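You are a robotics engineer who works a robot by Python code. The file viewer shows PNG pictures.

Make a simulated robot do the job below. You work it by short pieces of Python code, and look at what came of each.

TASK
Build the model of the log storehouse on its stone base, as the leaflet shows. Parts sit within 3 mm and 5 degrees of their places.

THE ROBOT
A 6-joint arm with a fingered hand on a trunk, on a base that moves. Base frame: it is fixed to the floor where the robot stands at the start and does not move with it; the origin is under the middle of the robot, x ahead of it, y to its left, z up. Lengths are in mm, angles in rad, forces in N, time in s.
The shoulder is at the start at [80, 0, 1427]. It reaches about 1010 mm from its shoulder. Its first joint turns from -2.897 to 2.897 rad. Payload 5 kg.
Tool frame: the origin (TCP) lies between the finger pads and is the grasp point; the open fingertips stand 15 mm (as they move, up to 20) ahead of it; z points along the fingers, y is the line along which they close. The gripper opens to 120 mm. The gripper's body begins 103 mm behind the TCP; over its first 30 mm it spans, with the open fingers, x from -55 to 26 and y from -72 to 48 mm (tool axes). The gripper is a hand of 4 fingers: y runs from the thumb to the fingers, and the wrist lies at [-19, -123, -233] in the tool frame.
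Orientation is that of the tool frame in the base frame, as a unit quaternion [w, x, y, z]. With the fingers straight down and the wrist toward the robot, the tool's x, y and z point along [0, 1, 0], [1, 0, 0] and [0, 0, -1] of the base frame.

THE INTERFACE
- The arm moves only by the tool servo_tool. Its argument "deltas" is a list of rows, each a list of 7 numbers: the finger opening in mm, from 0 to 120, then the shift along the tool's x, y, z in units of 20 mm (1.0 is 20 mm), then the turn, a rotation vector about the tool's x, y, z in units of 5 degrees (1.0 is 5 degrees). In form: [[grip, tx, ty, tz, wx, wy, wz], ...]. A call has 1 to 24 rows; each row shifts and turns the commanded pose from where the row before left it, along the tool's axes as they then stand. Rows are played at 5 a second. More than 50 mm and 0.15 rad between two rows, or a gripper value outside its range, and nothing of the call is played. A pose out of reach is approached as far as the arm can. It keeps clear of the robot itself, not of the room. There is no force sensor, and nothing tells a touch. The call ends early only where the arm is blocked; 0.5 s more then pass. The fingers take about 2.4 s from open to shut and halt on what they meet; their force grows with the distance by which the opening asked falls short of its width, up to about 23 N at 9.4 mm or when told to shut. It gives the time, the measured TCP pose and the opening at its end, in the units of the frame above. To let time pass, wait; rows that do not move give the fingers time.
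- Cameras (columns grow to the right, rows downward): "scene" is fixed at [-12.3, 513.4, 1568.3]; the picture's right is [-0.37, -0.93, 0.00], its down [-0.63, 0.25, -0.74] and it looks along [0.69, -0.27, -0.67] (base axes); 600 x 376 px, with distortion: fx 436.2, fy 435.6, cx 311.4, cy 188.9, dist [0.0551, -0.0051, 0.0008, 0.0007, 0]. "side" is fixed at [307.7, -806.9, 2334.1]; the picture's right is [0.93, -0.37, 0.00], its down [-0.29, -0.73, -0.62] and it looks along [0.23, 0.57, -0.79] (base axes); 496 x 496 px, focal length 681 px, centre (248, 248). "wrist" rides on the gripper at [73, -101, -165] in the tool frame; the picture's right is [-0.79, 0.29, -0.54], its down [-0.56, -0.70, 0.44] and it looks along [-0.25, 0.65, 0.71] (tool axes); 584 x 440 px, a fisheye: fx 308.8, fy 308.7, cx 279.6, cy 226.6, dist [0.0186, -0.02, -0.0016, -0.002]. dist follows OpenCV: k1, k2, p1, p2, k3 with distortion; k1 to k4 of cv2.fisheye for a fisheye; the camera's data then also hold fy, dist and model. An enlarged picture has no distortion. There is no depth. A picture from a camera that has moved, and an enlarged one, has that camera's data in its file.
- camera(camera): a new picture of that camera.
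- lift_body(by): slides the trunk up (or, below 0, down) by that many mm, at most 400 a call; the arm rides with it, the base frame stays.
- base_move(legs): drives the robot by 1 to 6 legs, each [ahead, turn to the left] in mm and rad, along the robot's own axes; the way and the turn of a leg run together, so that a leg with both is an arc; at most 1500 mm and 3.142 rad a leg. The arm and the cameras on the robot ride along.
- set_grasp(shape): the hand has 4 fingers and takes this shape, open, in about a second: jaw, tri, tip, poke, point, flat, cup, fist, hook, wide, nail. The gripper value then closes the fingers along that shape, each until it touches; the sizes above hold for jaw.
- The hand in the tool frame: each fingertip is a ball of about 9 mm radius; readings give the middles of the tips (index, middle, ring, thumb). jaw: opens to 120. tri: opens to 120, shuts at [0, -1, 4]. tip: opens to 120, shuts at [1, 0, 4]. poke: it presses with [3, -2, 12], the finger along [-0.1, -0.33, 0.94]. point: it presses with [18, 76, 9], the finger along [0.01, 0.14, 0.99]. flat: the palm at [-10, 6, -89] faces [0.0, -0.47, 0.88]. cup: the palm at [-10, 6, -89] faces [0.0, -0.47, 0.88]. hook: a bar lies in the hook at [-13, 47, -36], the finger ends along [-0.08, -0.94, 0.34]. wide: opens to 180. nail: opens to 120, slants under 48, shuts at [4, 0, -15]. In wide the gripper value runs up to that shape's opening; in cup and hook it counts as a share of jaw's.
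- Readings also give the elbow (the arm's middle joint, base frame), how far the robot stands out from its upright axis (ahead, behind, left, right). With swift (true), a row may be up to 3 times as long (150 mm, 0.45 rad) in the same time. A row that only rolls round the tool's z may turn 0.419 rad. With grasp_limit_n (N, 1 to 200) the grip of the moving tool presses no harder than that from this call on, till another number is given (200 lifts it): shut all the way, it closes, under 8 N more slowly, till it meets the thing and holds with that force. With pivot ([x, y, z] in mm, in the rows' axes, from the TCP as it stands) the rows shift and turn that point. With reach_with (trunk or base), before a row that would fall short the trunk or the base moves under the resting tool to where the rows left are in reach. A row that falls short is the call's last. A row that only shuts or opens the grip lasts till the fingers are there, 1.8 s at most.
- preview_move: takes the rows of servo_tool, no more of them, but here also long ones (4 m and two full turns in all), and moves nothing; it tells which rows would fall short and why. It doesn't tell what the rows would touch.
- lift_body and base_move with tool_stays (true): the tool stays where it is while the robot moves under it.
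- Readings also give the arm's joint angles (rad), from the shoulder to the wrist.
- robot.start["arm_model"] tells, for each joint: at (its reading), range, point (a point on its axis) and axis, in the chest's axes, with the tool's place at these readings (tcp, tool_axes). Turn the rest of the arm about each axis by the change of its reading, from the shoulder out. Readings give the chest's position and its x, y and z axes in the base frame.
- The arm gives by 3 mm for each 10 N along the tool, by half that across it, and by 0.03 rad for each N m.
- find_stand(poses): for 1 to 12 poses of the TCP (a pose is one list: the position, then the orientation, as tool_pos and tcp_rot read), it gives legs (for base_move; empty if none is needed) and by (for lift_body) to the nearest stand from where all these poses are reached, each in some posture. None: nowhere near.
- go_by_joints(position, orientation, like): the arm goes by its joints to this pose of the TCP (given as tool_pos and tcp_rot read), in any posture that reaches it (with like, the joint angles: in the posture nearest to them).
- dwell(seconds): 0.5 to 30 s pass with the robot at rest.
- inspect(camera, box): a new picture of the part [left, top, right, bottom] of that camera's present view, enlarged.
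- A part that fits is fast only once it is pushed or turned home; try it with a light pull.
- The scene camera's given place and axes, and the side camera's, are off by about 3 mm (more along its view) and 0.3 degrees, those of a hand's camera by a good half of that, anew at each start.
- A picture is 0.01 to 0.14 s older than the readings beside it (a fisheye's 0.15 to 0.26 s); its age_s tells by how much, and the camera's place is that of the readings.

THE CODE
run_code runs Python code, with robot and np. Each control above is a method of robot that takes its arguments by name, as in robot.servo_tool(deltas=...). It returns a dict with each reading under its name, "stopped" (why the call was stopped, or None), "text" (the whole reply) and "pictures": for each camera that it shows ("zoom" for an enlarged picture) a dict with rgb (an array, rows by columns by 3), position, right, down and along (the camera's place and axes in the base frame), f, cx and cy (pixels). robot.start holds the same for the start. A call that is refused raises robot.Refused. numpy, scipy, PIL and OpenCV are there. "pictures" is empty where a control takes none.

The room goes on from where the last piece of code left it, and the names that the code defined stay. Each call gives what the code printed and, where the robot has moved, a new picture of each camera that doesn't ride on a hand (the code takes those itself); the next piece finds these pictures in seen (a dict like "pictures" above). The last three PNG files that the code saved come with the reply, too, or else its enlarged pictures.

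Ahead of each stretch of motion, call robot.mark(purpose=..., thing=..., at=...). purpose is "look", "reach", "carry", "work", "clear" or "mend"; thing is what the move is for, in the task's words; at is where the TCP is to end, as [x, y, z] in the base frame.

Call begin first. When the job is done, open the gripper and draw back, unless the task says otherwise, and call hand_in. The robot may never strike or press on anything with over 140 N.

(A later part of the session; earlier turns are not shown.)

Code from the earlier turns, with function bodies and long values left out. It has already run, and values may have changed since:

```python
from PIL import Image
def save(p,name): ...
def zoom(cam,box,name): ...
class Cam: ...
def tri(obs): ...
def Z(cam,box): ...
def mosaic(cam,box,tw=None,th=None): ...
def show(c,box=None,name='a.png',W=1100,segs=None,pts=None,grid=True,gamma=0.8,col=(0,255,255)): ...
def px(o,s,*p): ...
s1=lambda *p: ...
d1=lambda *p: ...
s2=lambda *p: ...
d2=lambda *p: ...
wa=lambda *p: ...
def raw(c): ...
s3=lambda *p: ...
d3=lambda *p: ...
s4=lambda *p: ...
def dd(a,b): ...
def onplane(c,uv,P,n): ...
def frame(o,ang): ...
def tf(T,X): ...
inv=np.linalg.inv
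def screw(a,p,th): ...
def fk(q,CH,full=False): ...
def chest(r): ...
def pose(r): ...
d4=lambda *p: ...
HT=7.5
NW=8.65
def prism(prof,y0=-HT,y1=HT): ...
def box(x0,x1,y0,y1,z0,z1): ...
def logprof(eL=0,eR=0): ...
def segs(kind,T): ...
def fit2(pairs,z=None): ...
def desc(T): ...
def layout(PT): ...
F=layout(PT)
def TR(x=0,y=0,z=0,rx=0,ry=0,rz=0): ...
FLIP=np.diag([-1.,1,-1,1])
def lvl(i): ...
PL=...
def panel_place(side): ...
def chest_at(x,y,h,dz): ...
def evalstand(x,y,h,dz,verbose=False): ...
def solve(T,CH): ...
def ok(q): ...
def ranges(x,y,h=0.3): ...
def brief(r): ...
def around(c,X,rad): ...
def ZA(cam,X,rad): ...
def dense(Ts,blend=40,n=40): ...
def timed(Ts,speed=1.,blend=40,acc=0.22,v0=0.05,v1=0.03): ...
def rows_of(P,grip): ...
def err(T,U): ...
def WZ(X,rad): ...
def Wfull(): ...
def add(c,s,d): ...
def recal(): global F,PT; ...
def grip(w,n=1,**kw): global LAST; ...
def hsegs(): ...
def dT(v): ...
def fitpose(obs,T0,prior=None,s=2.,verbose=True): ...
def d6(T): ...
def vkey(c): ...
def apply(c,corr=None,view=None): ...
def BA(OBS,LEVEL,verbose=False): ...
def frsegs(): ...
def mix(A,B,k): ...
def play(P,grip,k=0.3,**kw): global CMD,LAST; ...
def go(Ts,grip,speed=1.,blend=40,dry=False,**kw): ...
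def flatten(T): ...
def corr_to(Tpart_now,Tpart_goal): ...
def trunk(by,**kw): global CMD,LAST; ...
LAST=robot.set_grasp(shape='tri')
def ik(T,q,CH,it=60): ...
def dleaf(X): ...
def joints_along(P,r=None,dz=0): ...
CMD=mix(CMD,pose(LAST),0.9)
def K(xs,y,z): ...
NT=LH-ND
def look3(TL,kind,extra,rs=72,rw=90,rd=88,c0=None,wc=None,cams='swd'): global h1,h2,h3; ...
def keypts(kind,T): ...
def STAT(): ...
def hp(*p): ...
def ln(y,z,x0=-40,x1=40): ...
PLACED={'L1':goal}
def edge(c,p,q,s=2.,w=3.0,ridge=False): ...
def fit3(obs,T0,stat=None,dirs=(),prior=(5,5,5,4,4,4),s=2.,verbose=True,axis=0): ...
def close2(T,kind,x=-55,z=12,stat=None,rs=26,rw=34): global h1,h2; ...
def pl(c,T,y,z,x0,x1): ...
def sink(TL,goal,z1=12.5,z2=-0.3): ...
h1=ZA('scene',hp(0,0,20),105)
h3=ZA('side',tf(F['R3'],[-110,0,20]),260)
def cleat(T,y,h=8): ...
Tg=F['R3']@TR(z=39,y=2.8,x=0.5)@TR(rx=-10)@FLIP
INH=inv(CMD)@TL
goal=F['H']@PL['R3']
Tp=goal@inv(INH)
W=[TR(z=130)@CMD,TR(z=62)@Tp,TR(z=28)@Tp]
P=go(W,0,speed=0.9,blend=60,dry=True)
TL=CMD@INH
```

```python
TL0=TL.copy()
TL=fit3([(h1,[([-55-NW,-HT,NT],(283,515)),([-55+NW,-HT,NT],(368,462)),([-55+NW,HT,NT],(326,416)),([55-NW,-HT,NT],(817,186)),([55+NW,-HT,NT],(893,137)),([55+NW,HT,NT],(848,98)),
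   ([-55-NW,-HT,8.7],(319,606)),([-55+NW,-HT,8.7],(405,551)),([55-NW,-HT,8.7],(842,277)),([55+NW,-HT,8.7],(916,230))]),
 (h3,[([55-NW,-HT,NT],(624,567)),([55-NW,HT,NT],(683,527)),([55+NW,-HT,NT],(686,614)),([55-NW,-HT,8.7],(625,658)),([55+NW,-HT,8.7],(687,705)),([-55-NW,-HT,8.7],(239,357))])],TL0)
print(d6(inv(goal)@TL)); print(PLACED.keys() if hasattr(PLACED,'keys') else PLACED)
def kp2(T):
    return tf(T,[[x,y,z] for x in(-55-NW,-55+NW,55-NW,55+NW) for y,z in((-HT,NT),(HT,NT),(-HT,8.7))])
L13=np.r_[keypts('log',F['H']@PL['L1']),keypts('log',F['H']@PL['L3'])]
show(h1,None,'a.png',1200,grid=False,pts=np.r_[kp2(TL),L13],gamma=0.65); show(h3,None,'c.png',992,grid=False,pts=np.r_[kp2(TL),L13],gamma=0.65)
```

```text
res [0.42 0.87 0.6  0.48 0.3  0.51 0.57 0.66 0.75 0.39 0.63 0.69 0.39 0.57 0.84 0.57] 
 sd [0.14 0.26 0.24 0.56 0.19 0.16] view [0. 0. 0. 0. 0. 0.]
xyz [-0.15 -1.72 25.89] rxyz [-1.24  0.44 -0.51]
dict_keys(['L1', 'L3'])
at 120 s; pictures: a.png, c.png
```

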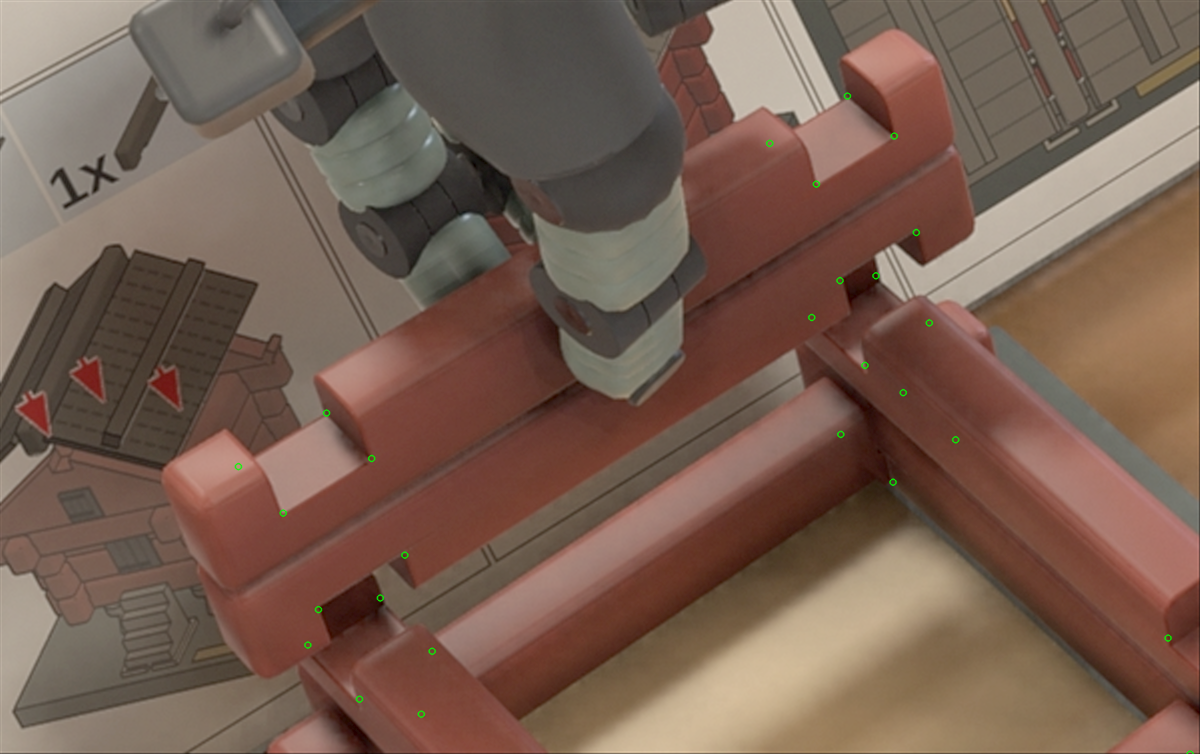

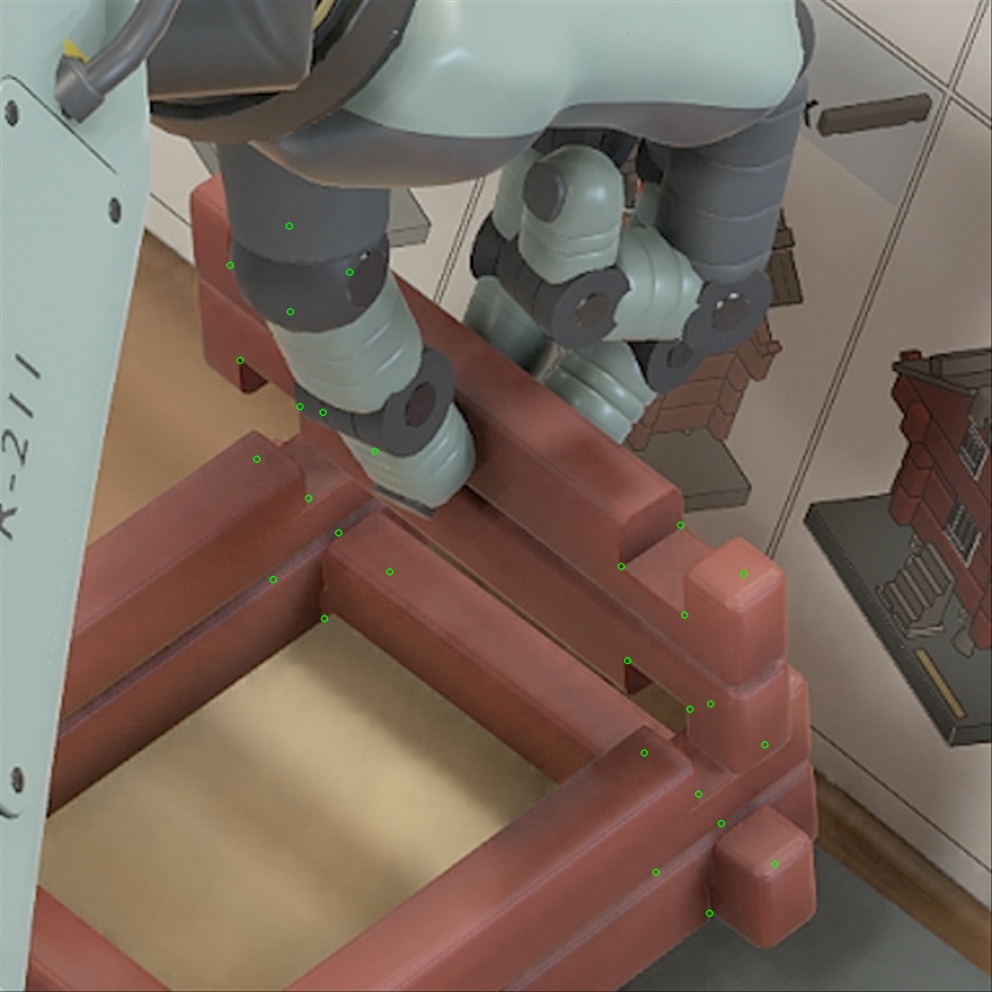

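```python
def tile(ims,name,n=2):
    h=max(i.shape[0] for i in ims); w=max(i.shape[1] for i in ims)
    rows=(len(ims)+n-1)//n; out=np.zeros((rows*h,n*w,3),np.uint8)
    for k,i in enumerate(ims): out[(k//n)*h:(k//n)*h+i.shape[0],(k%n)*w:(k%n)*w+i.shape[1]]=i
    Image.fromarray(out).save(name)
pts=np.r_[kp2(TL),L13]
a1=ZA('scene',hp(-55,55,35),26); a2=ZA('scene',hp(55,55,35),26); a3=ZA('side',hp(55,55,35),36)
show(a1,None,'a.png',1200,grid=False,pts=pts,gamma=0.55); show(a2,None,'b.png',1200,grid=False,pts=pts,gamma=0.55); show(a3,None,'c.png',992,grid=False,pts=pts,gamma=0.55)
for k in PLACED: print(k,PLACED[k] if not isinstance(PLACED[k],np.ndarray) else d6(inv(F['H']@PL[k])@PLACED[k]))
```

```text
L1 xyz [0. 0. 0.] rxyz [0. 0. 0.]
L3 xyz [ 0. -0.  0.] rxyz [0. 0. 0.]
at 120 s; pictures: a.png, b.png, c.png
```

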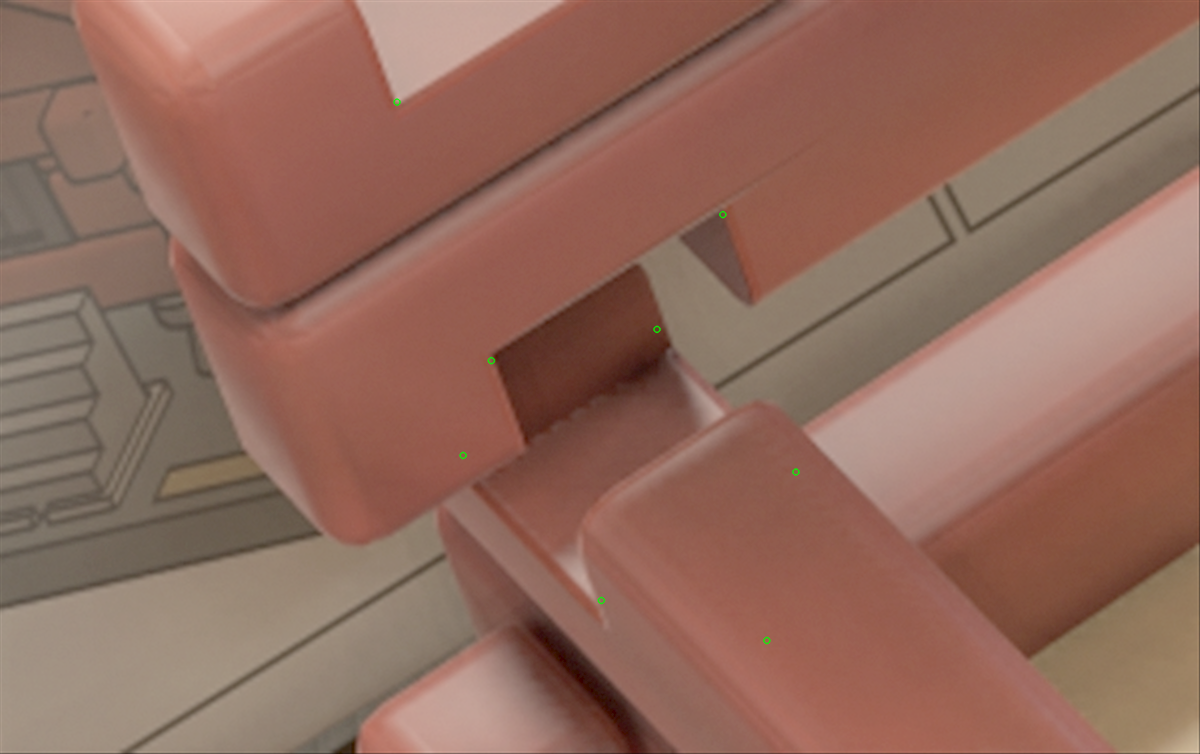

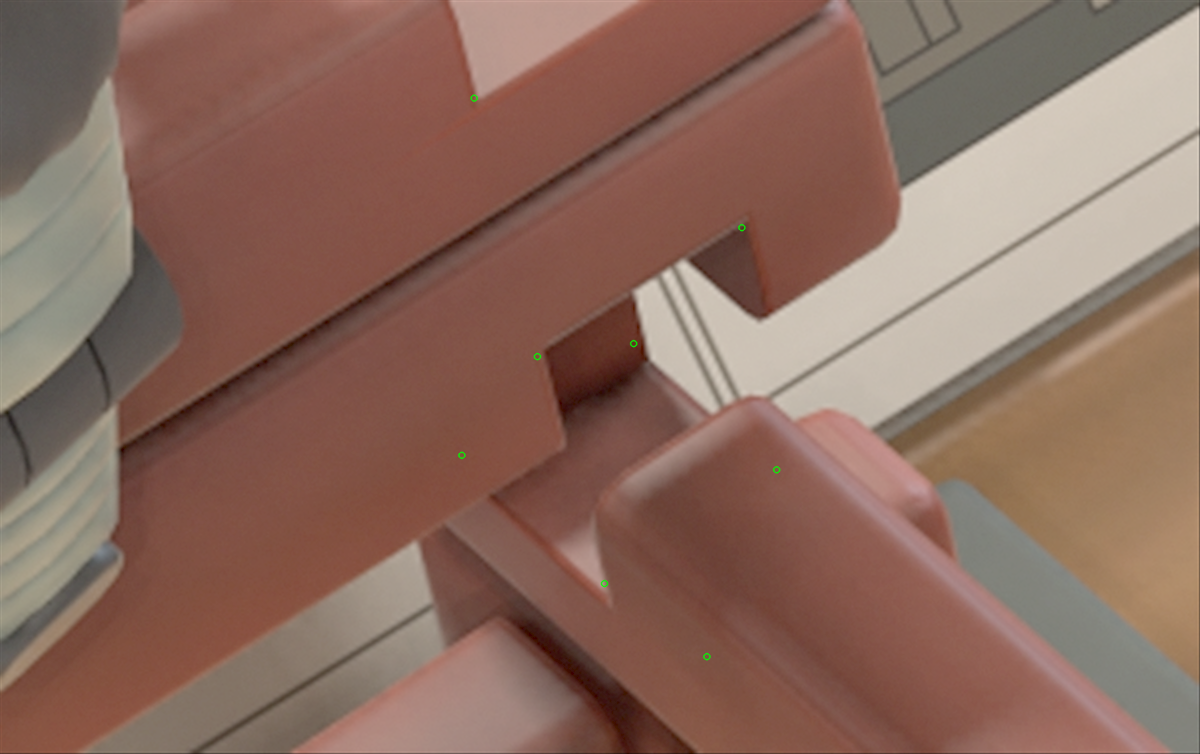

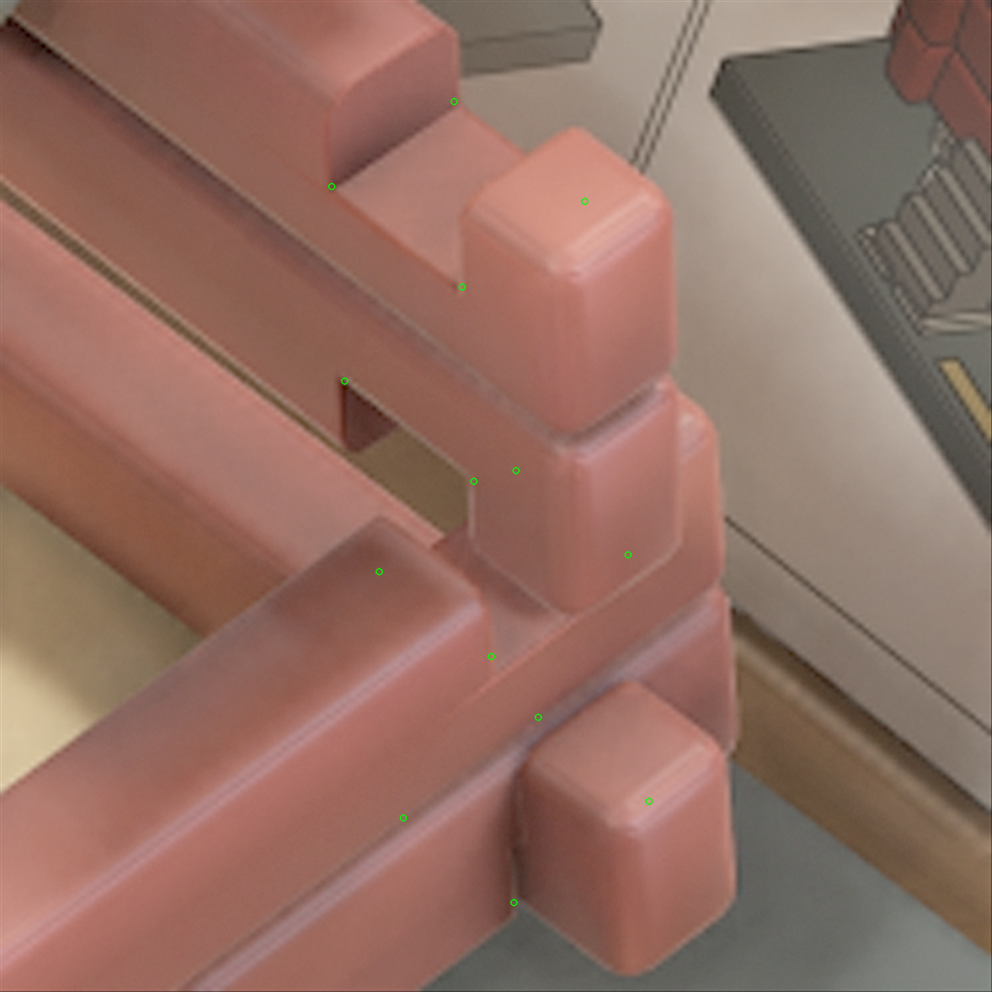

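```python
goal=TR(z=-2.5)@F['H']@PL['R3']
Ta=corr_to(TL,TR(z=14)@goal)
go([TR(z=12)@Ta,Ta],0,speed=0.12,blend=2,k=0.0)
TL=TR(z=14)@goal
def look4(T,x=55,pts=None,z=15):
    global a1,a2,a3
    pts=kp2(T) if pts is None else pts
    a1=ZA('scene',tf(T,[-x,0,z]),26); a2=ZA('scene',tf(T,[x,0,z]),26); a3=ZA('side',tf(T,[x,0,z]),36)
    show(a1,None,'a.png',1200,grid=False,pts=pts,gamma=0.55); show(a2,None,'b.png',1200,grid=False,pts=pts,gamma=0.55); show(a3,None,'c.png',992,grid=False,pts=pts,gamma=0.55)
look4(TL)
```

```text
rows 4 unreached 0 elbow 1.41..1.43 pitch -1.43..-1.37 roll 0.61..0.62 leaflet 71
t 121.2 stop None pos [651.8, 535.7, 874.6] w 12.1 q [-1.079, 0.429, 0.0, 1.431, -0.358, -1.386, 0.632] trunk [-687.0, 153.0] base [220.5, 3.2, -0.006]
  tips [[12.0, 15.1, 5.6], [-11.2, 15.1, 5.2], [-32.8, -4.8, -78.1], [0.0, -15.8, 2.5]]
  off aim: dp [-1.17 -0.03  0.12] drot(deg) [ 0.18  0.19 -0.14]
at 121 s; pictures: scene, side, a.png, b.png, c.png
```

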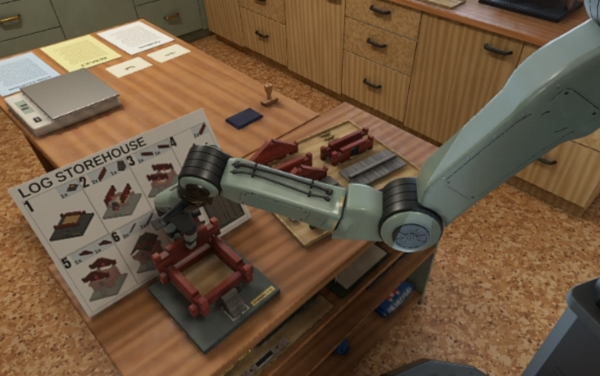

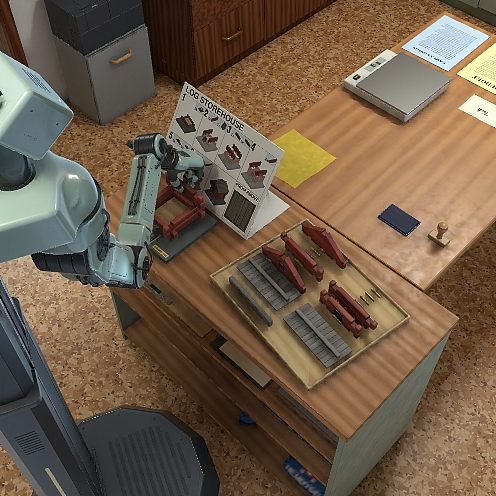

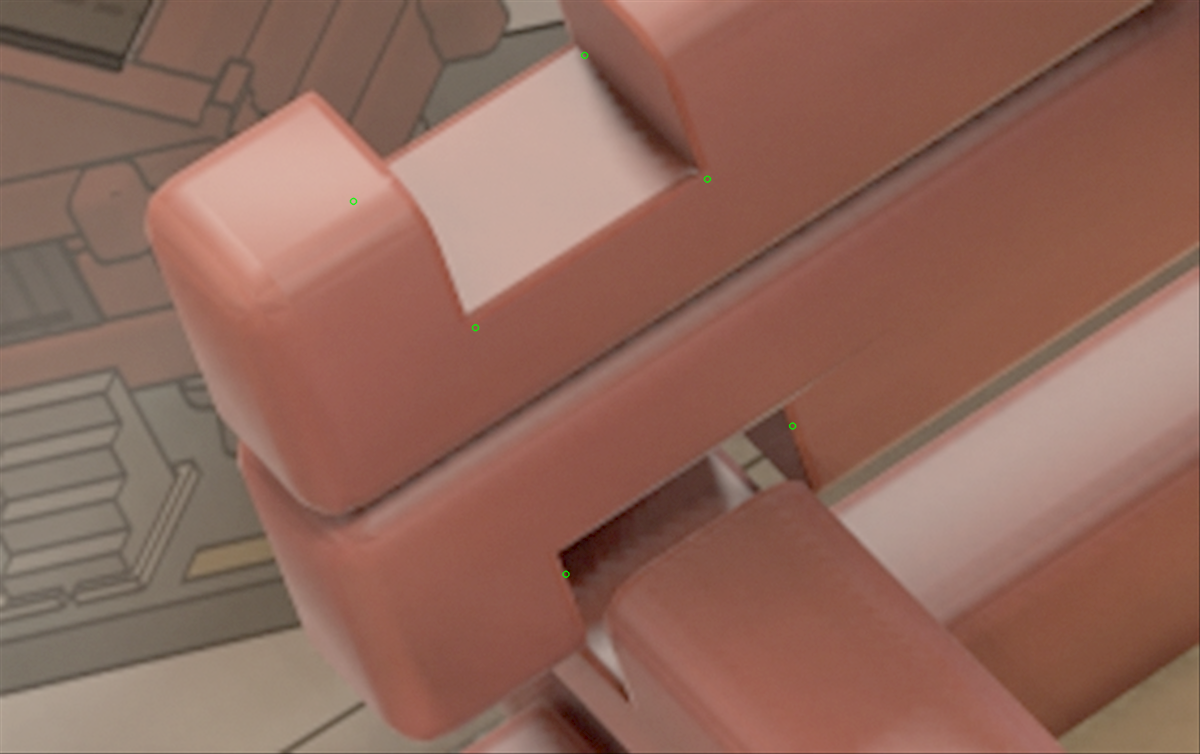

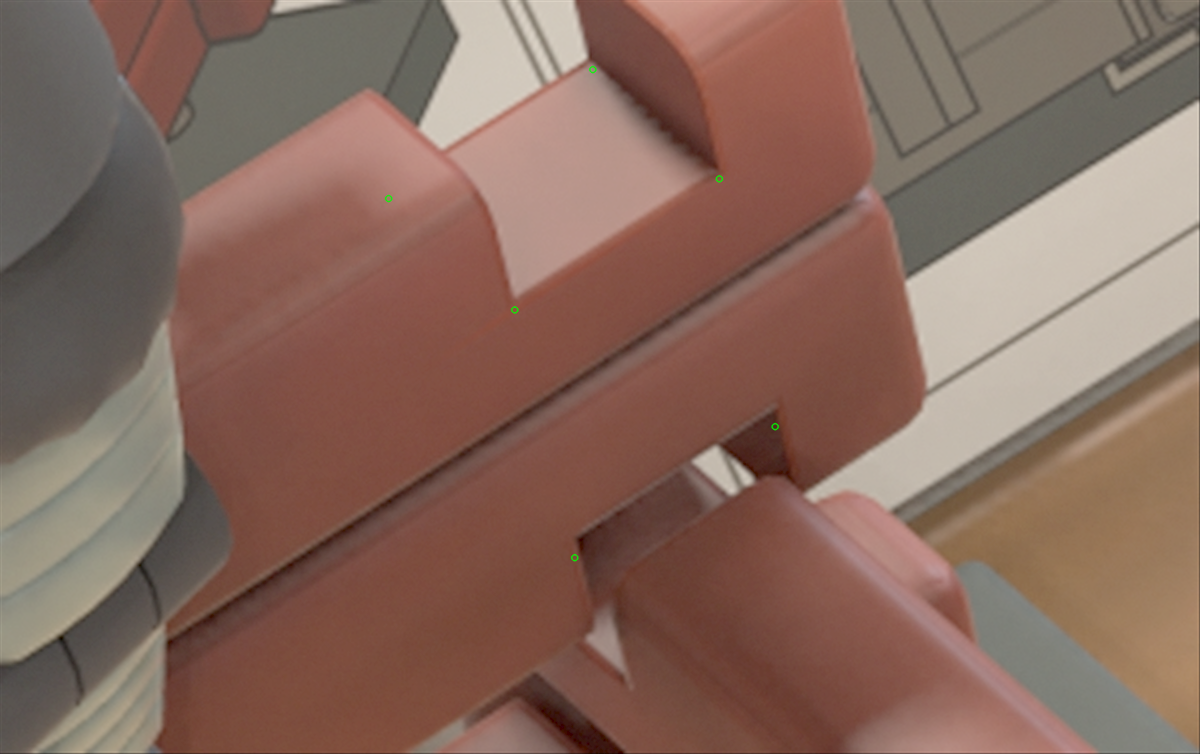

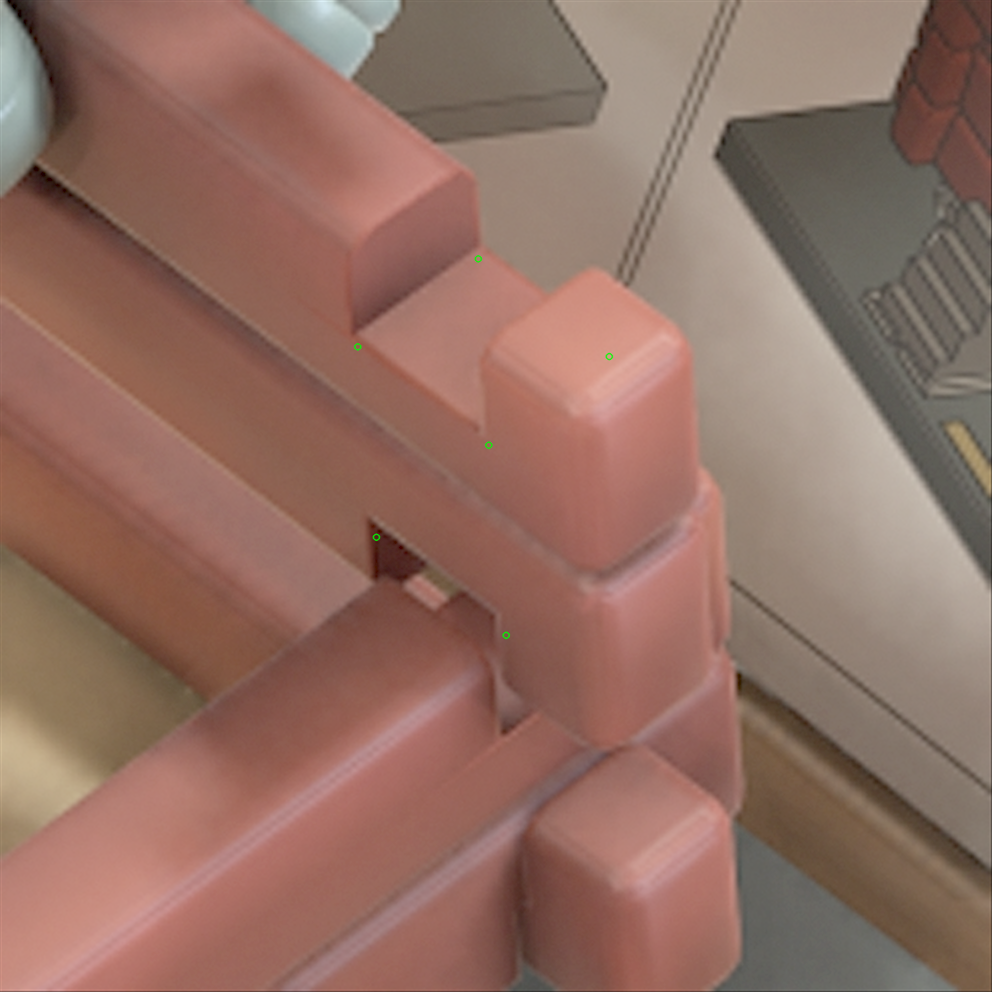

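```python
CZ=9.6
TL=fit3([(a1,[([-55-NW,-HT,NT],(468,315)),([-55+NW,-HT,NT],(701,170)),([-55+NW,HT,NT],(579,45)),([-55-NW,-HT,CZ],(559,553)),([-55+NW,-HT,CZ],(786,403))]),
 (a2,[([55-NW,-HT,NT],(514,298)),([55+NW,-HT,NT],(717,167)),([55+NW,HT,NT],(592,60)),([55-NW,-HT,CZ],(577,540)),([55+NW,-HT,CZ],(777,405))]),
 (a3,[([55-NW,-HT,NT],(354,333)),([55-NW,HT,NT],(479,248)),([55+NW,-HT,NT],(484,432)),([55-NW,-HT,CZ],(369,518)),([55+NW,-HT,CZ],(498,615))])],TL)
print(d6(inv(goal)@TL))
sink(TL,goal,z1=12.5,z2=-0.5)
def kp2(T):
    return tf(T,[[x,y,z] for x in(-55-NW,-55+NW,55-NW,55+NW) for y,z in((-HT,NT),(HT,NT),(-HT,CZ))])
look4(goal)
```

```text
res [0.06 0.24 0.09 0.12 0.24 0.24 0.18 0.27 0.33 0.15 0.18 0.42 0.12 0.3  0.39] 
 sd [0.2  0.31 0.28 0.48 0.27 0.24] view [0. 0. 0. 0. 0. 0.]
xyz [ 0.12 -0.45 15.35] rxyz [-0.68 -0.31 -0.3 ]
rows 6 unreached 0 elbow 1.38..1.41 pitch -1.37..-1.32 roll 0.62..0.63 leaflet 63
t 122.7 stop None pos [653.3, 536.8, 858.5] w 12.1 q [-1.08, 0.419, 0.0, 1.396, -0.365, -1.332, 0.642] trunk [-687.0, 153.0] base [220.5, 3.2, -0.006]
  tips [[11.6, 14.6, 3.5], [-10.4, 13.6, 4.0], [-32.8, -4.8, -78.1], [0.0, -15.8, 2.5]]
  off aim: dp [ 0.3   1.16 -0.14] drot(deg) [-0.13  0.01  0.08]
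at 123 s; pictures: scene, side, a.png, b.png, c.png
```

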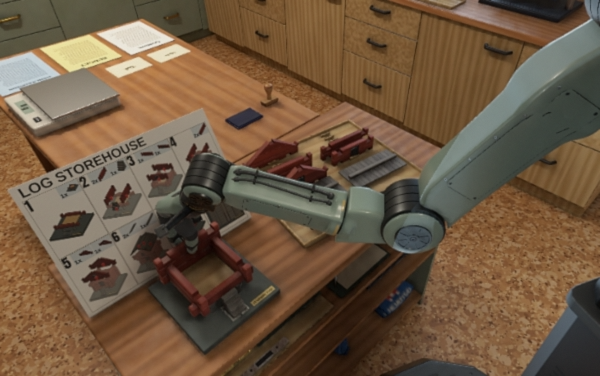

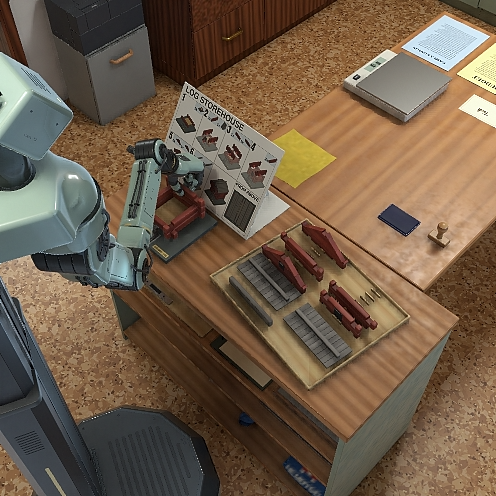

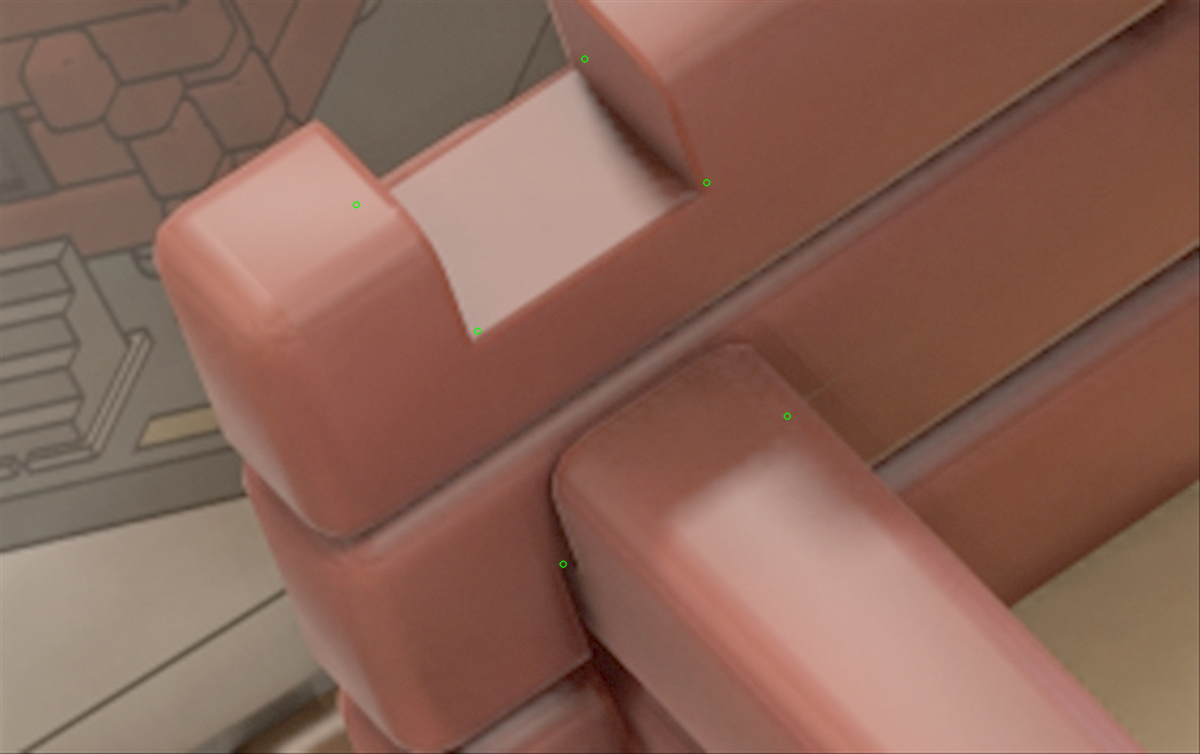

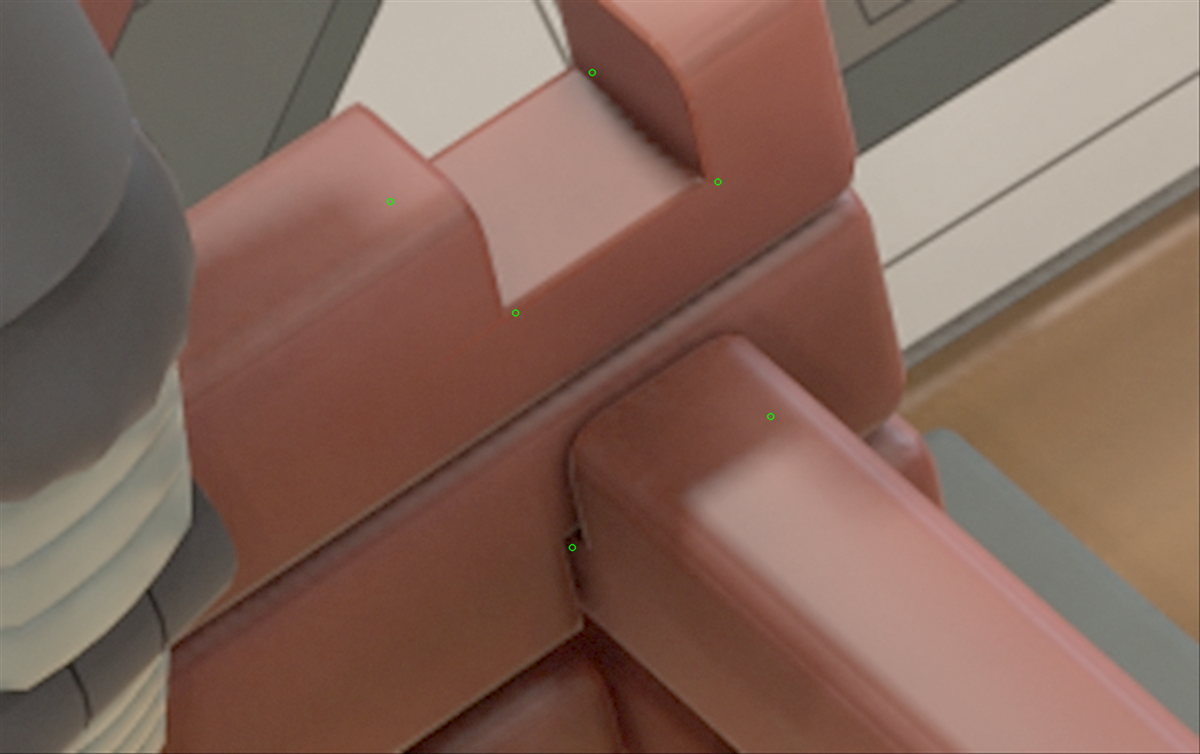

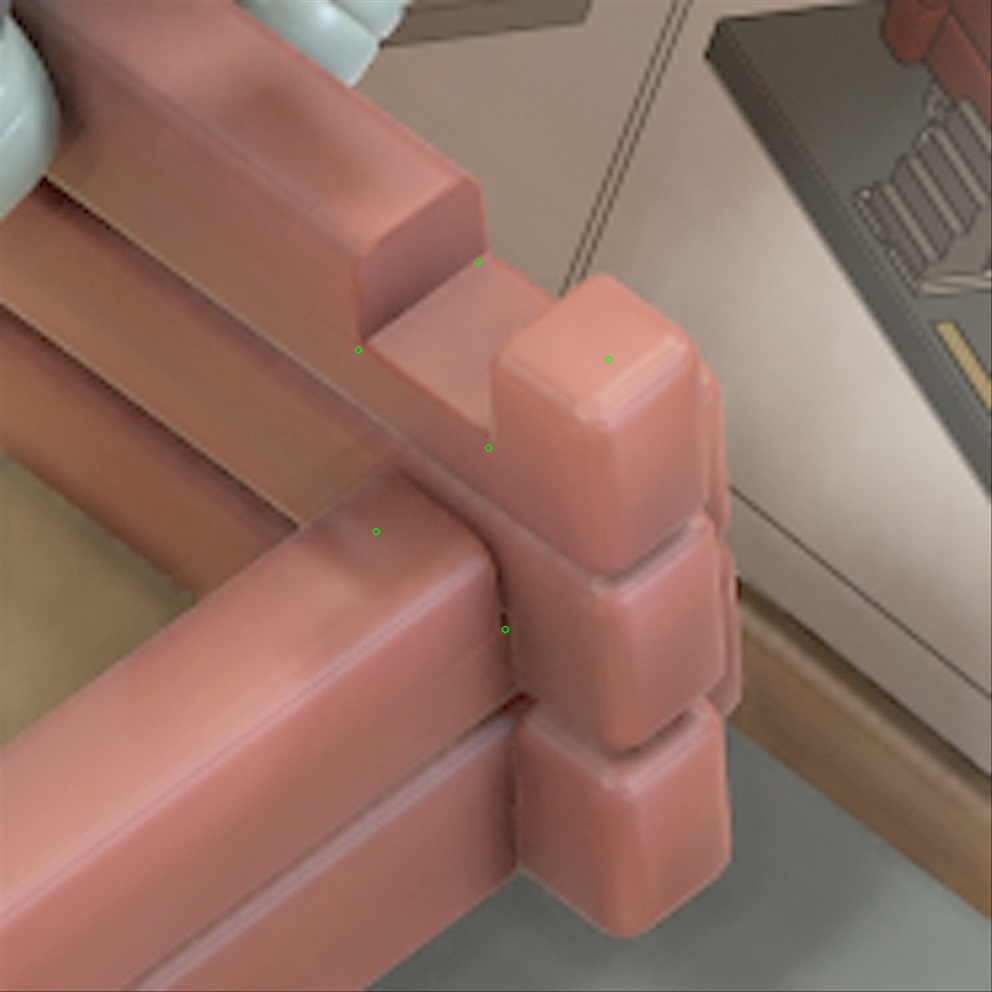

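```python
PLACED['R3']=goal.copy(); HELD=None
robot.mark(purpose='clear',thing='plain back log',at=[float(v) for v in (TR(z=55)@CMD)[:3,3]])
grip(25)
Tg=F['R1']@TR(z=36,y=-4.0,x=0.3)@TR(rx=13)@FLIP
robot.mark(purpose='reach',thing='door log',at=[float(v) for v in Tg[:3,3]])
W=[TR(z=50)@CMD,TR(z=95)@Tg,TR(z=33)@Tg]
P=go(W,0,speed=1.0,blend=30,dry=True)
for T in P: print(T[:3,3].round(0),end=' ')
play(P,lambda i,n:25 if i<6 else 19,k=0.1)
look3(F['R1'],'log',None,rs=60,rw=110,rd=90,c0=tf(F['R1'],[0,0,35]))
```

```text
t 124.2 stop None pos [653.3, 536.9, 858.2] w 24.7 q [-1.08, 0.419, 0.0, 1.396, -0.365, -1.332, 0.642] trunk [-687.0, 153.0] base [220.5, 3.2, -0.006]
  tips [[10.5, 21.2, 5.4], [-11.1, 21.2, 4.5], [-32.9, -8.5, -66.4], [0.2, -23.2, 3.0]]
rows 20 unreached 0 elbow 1.38..1.88 pitch -1.44..-0.90 roll -0.45..0.63 leaflet 63
[653. 536. 859.] [653. 536. 866.] [653. 535. 884.] [660. 522. 906.] [677. 488. 907.] [697. 447. 905.] [717. 405. 904.] [738. 364. 902.] [758. 322. 900.] [778. 281. 899.] [799. 239. 897.] [819. 198. 895.] [840. 156. 894.] [860. 115. 892.] [878.  78. 891.] [894.  46. 889.] [905.  22. 880.] [908.  17. 858.] [908.  17. 841.] [908.  17. 831.] [908.  17. 826.] t 128.7 stop None pos [908.2, 17.2, 826.0] w 19.4 q [0.089, 0.168, 0.0, 1.553, 0.342, -0.906, -0.449] trunk [-687.0, 153.0] base [220.5, 3.2, -0.006]
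  tips [[11.2, 19.5, 5.1], [-10.8, 19.4, 4.4], [-32.8, -7.7, -64.8], [0.5, -20.2, 2.6]]
  off aim: dp [-0.07  0.54 -0.22] drot(deg) [-0.05  0.06  0.09]
at 129 s; pictures: scene, side, a.png, b.png, c.png
```

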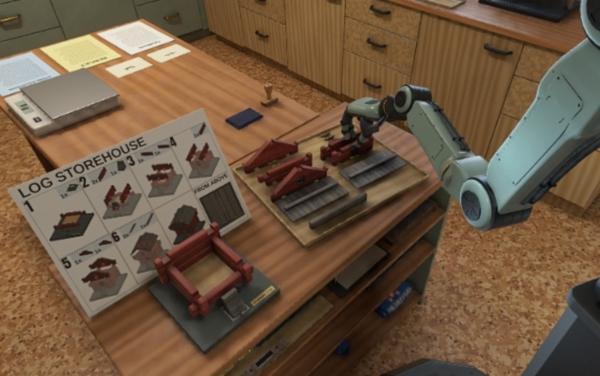

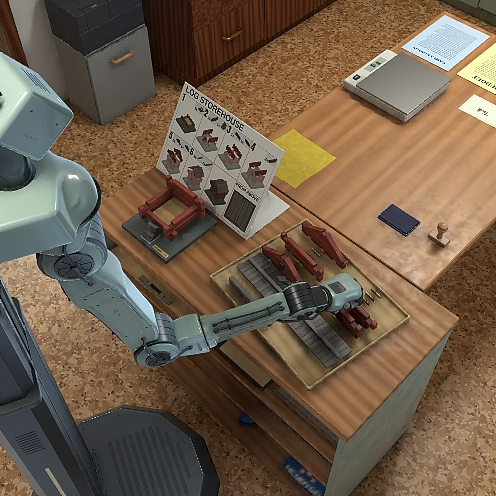

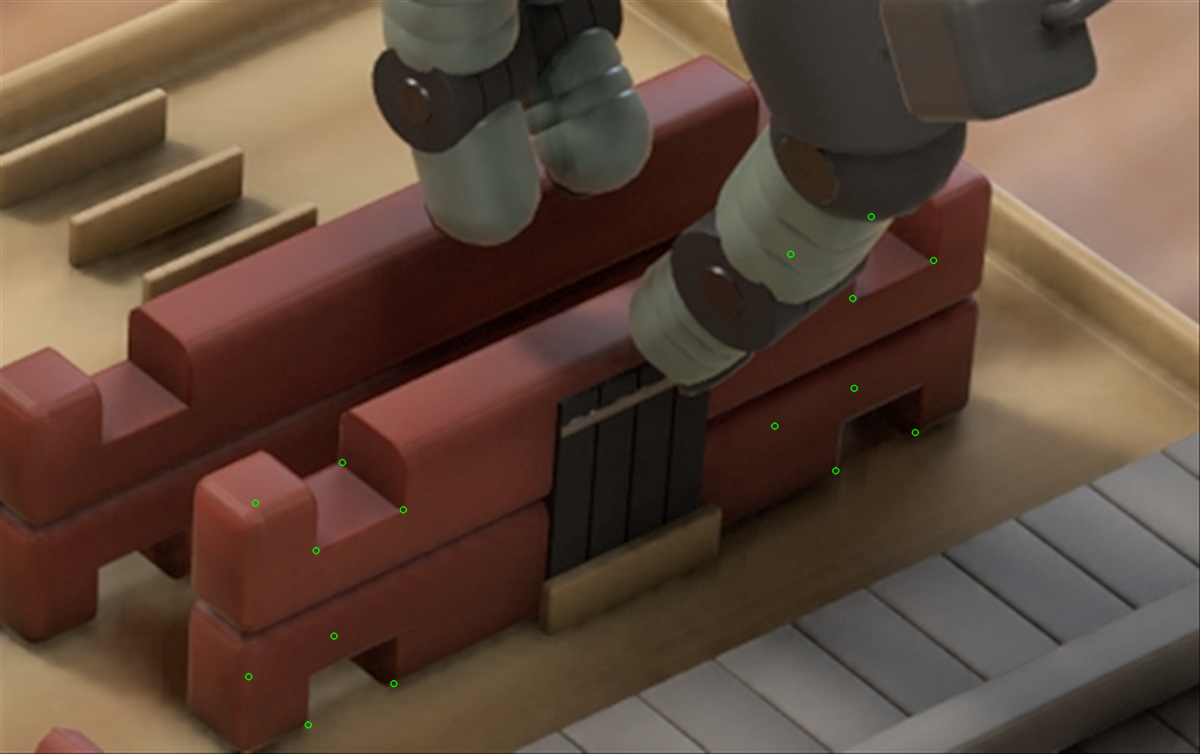

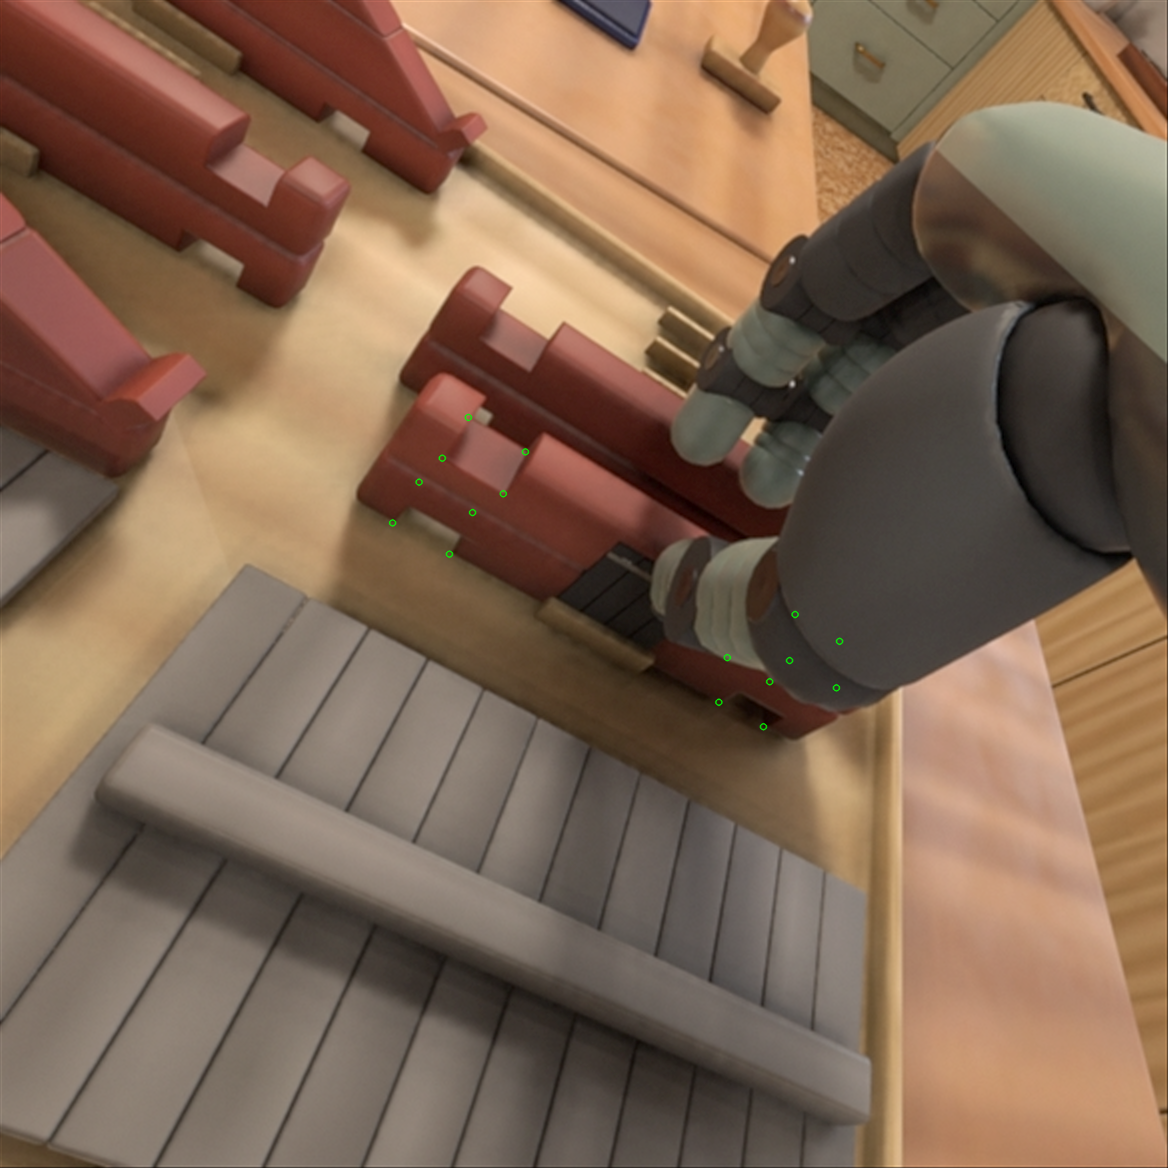

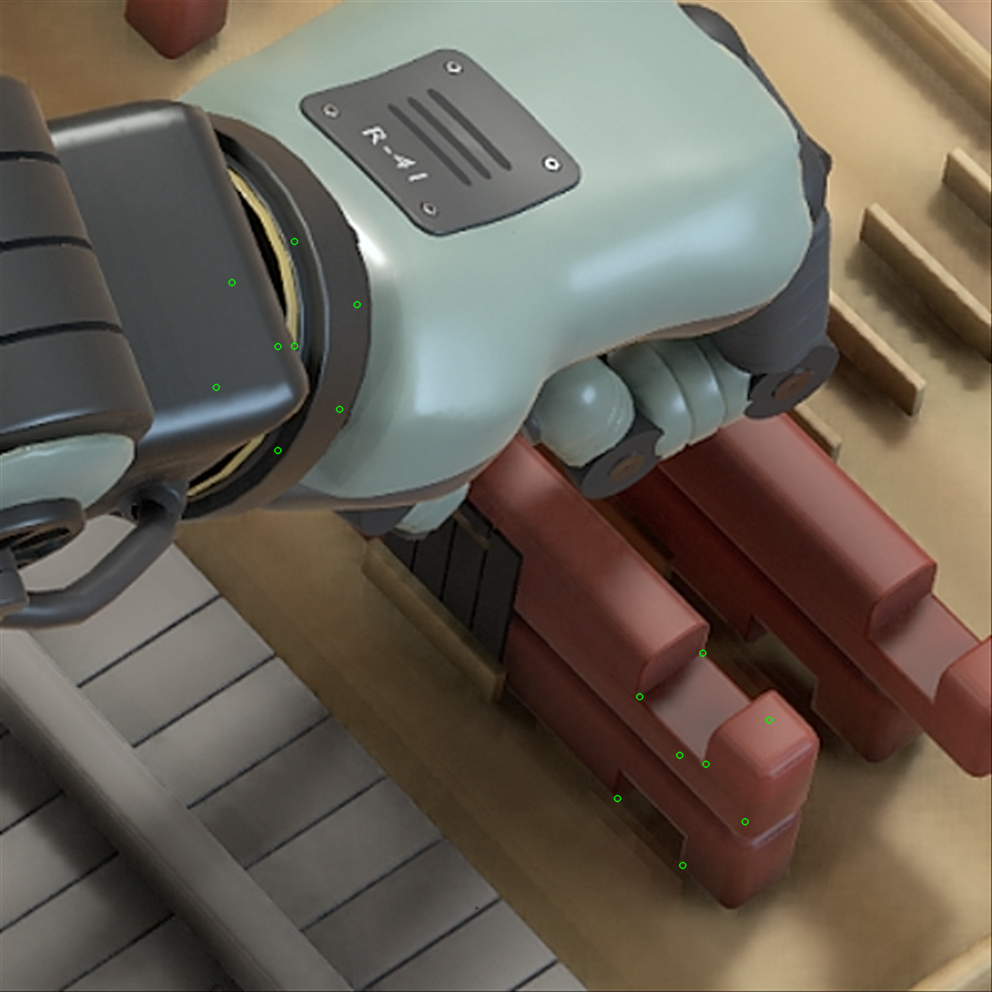

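```python
Tg=F['R1']@TR(z=36.3,y=-3.7,x=0.3)@TR(rx=13)@FLIP
go([Tg],19,speed=0.16,k=0.1)
print(d6(inv(F['R1'])@pose(LAST)))
h1=ZA('scene',tf(F['R1'],[0,15,35]),62); show(h1,None,'a.png',1200,grid=False,pts=np.r_[keypts('log',F['R1']),keypts('longR',F['R2'])])
```

```text
rows 5 unreached 0 elbow 1.42..1.52 pitch -0.90..-0.81 roll -0.49..-0.45 leaflet 330
t 130.1 stop None pos [908.8, 17.4, 792.3] w 19.3 q [0.091, 0.171, 0.0, 1.452, 0.372, -0.817, -0.494] trunk [-687.0, 153.0] base [220.5, 3.2, -0.006]
  tips [[11.2, 19.5, 5.1], [-10.8, 19.4, 4.4], [-32.8, -7.7, -64.8], [0.5, -20.2, 2.6]]
  off aim: dp [ 0.24  0.66 -1.22] drot(deg) [-0.03  0.06 -0.07]
xyz [-0.28 -3.3  35.08] rxyz [167.07   0.01 179.93]
at 130 s; pictures: scene, side, a.png
```

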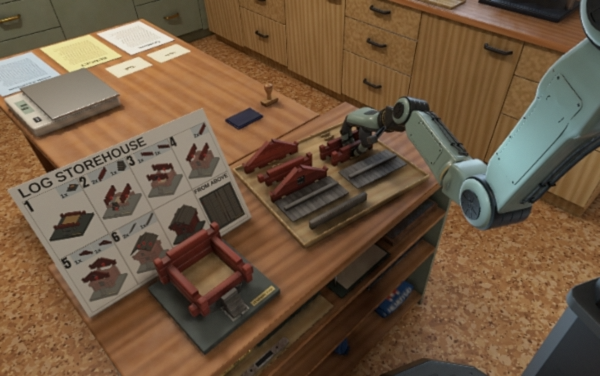

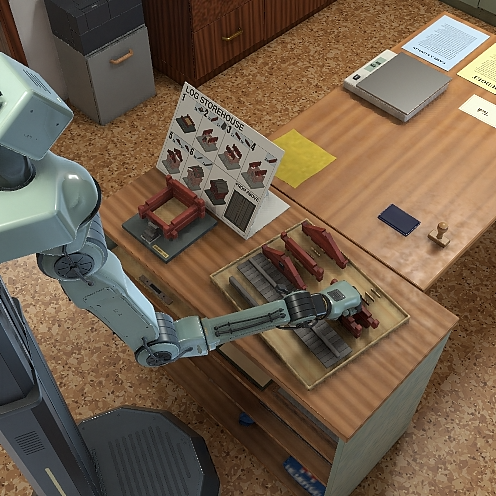

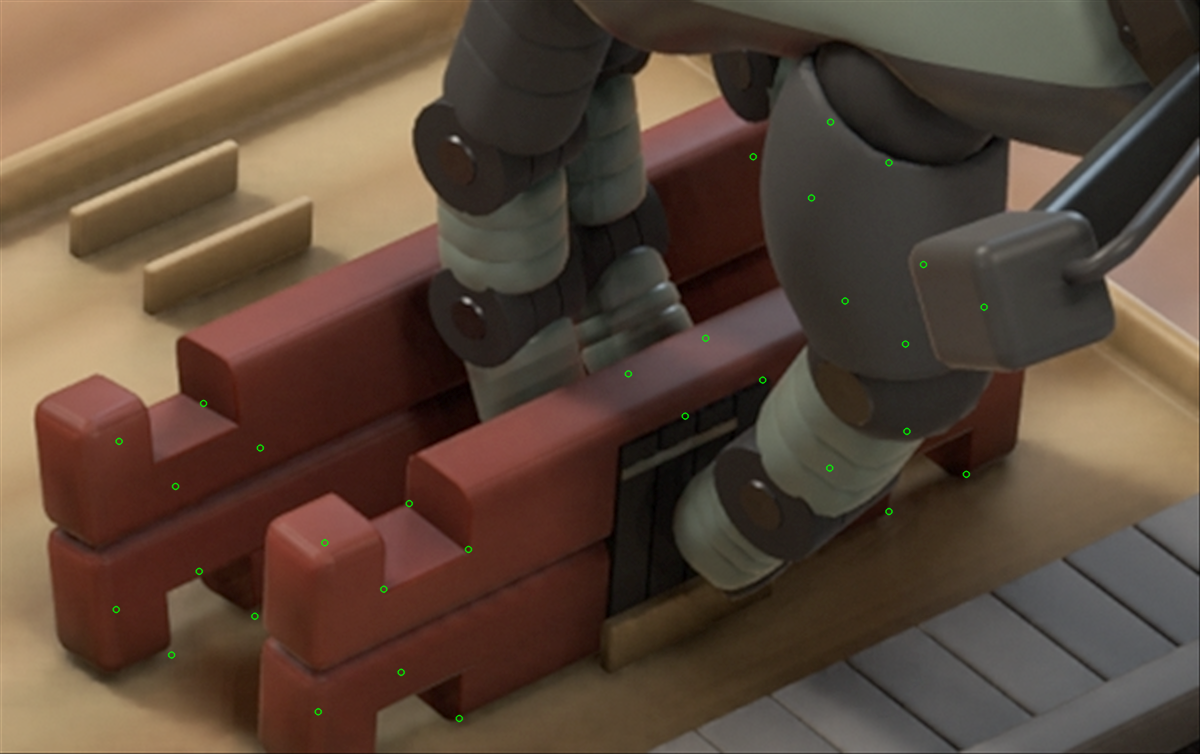

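```python
grip(0,grasp_limit_n=8)
print(d6(inv(F['R1'])@pose(LAST)))
h1=ZA('scene',tf(F['R1'],[0,10,28]),66); show(h1,None,'a.png',1200,grid=False,pts=np.r_[keypts('log',F['R1']),keypts('longR',F['R2'])])
h3=ZA('side',tf(F['R1'],[50,15,25]),60); show(h3,None,'c.png',992,grid=False,pts=np.r_[keypts('log',F['R1']),keypts('longR',F['R2'])])
```

```text
t 131.4 stop None pos [908.5, 17.5, 791.9] w 11.9 q [0.091, 0.171, 0.0, 1.452, 0.372, -0.815, -0.494] trunk [-687.0, 153.0] base [220.5, 3.2, -0.006]
  tips [[11.4, 14.2, 5.4], [-12.5, 15.1, 3.1], [-32.9, -8.6, -72.2], [-0.4, -15.4, 3.2]]
xyz [-0.45 -3.56 34.68] rxyz [167.07   0.01 179.93]
at 131 s; pictures: scene, side, a.png, c.png
```

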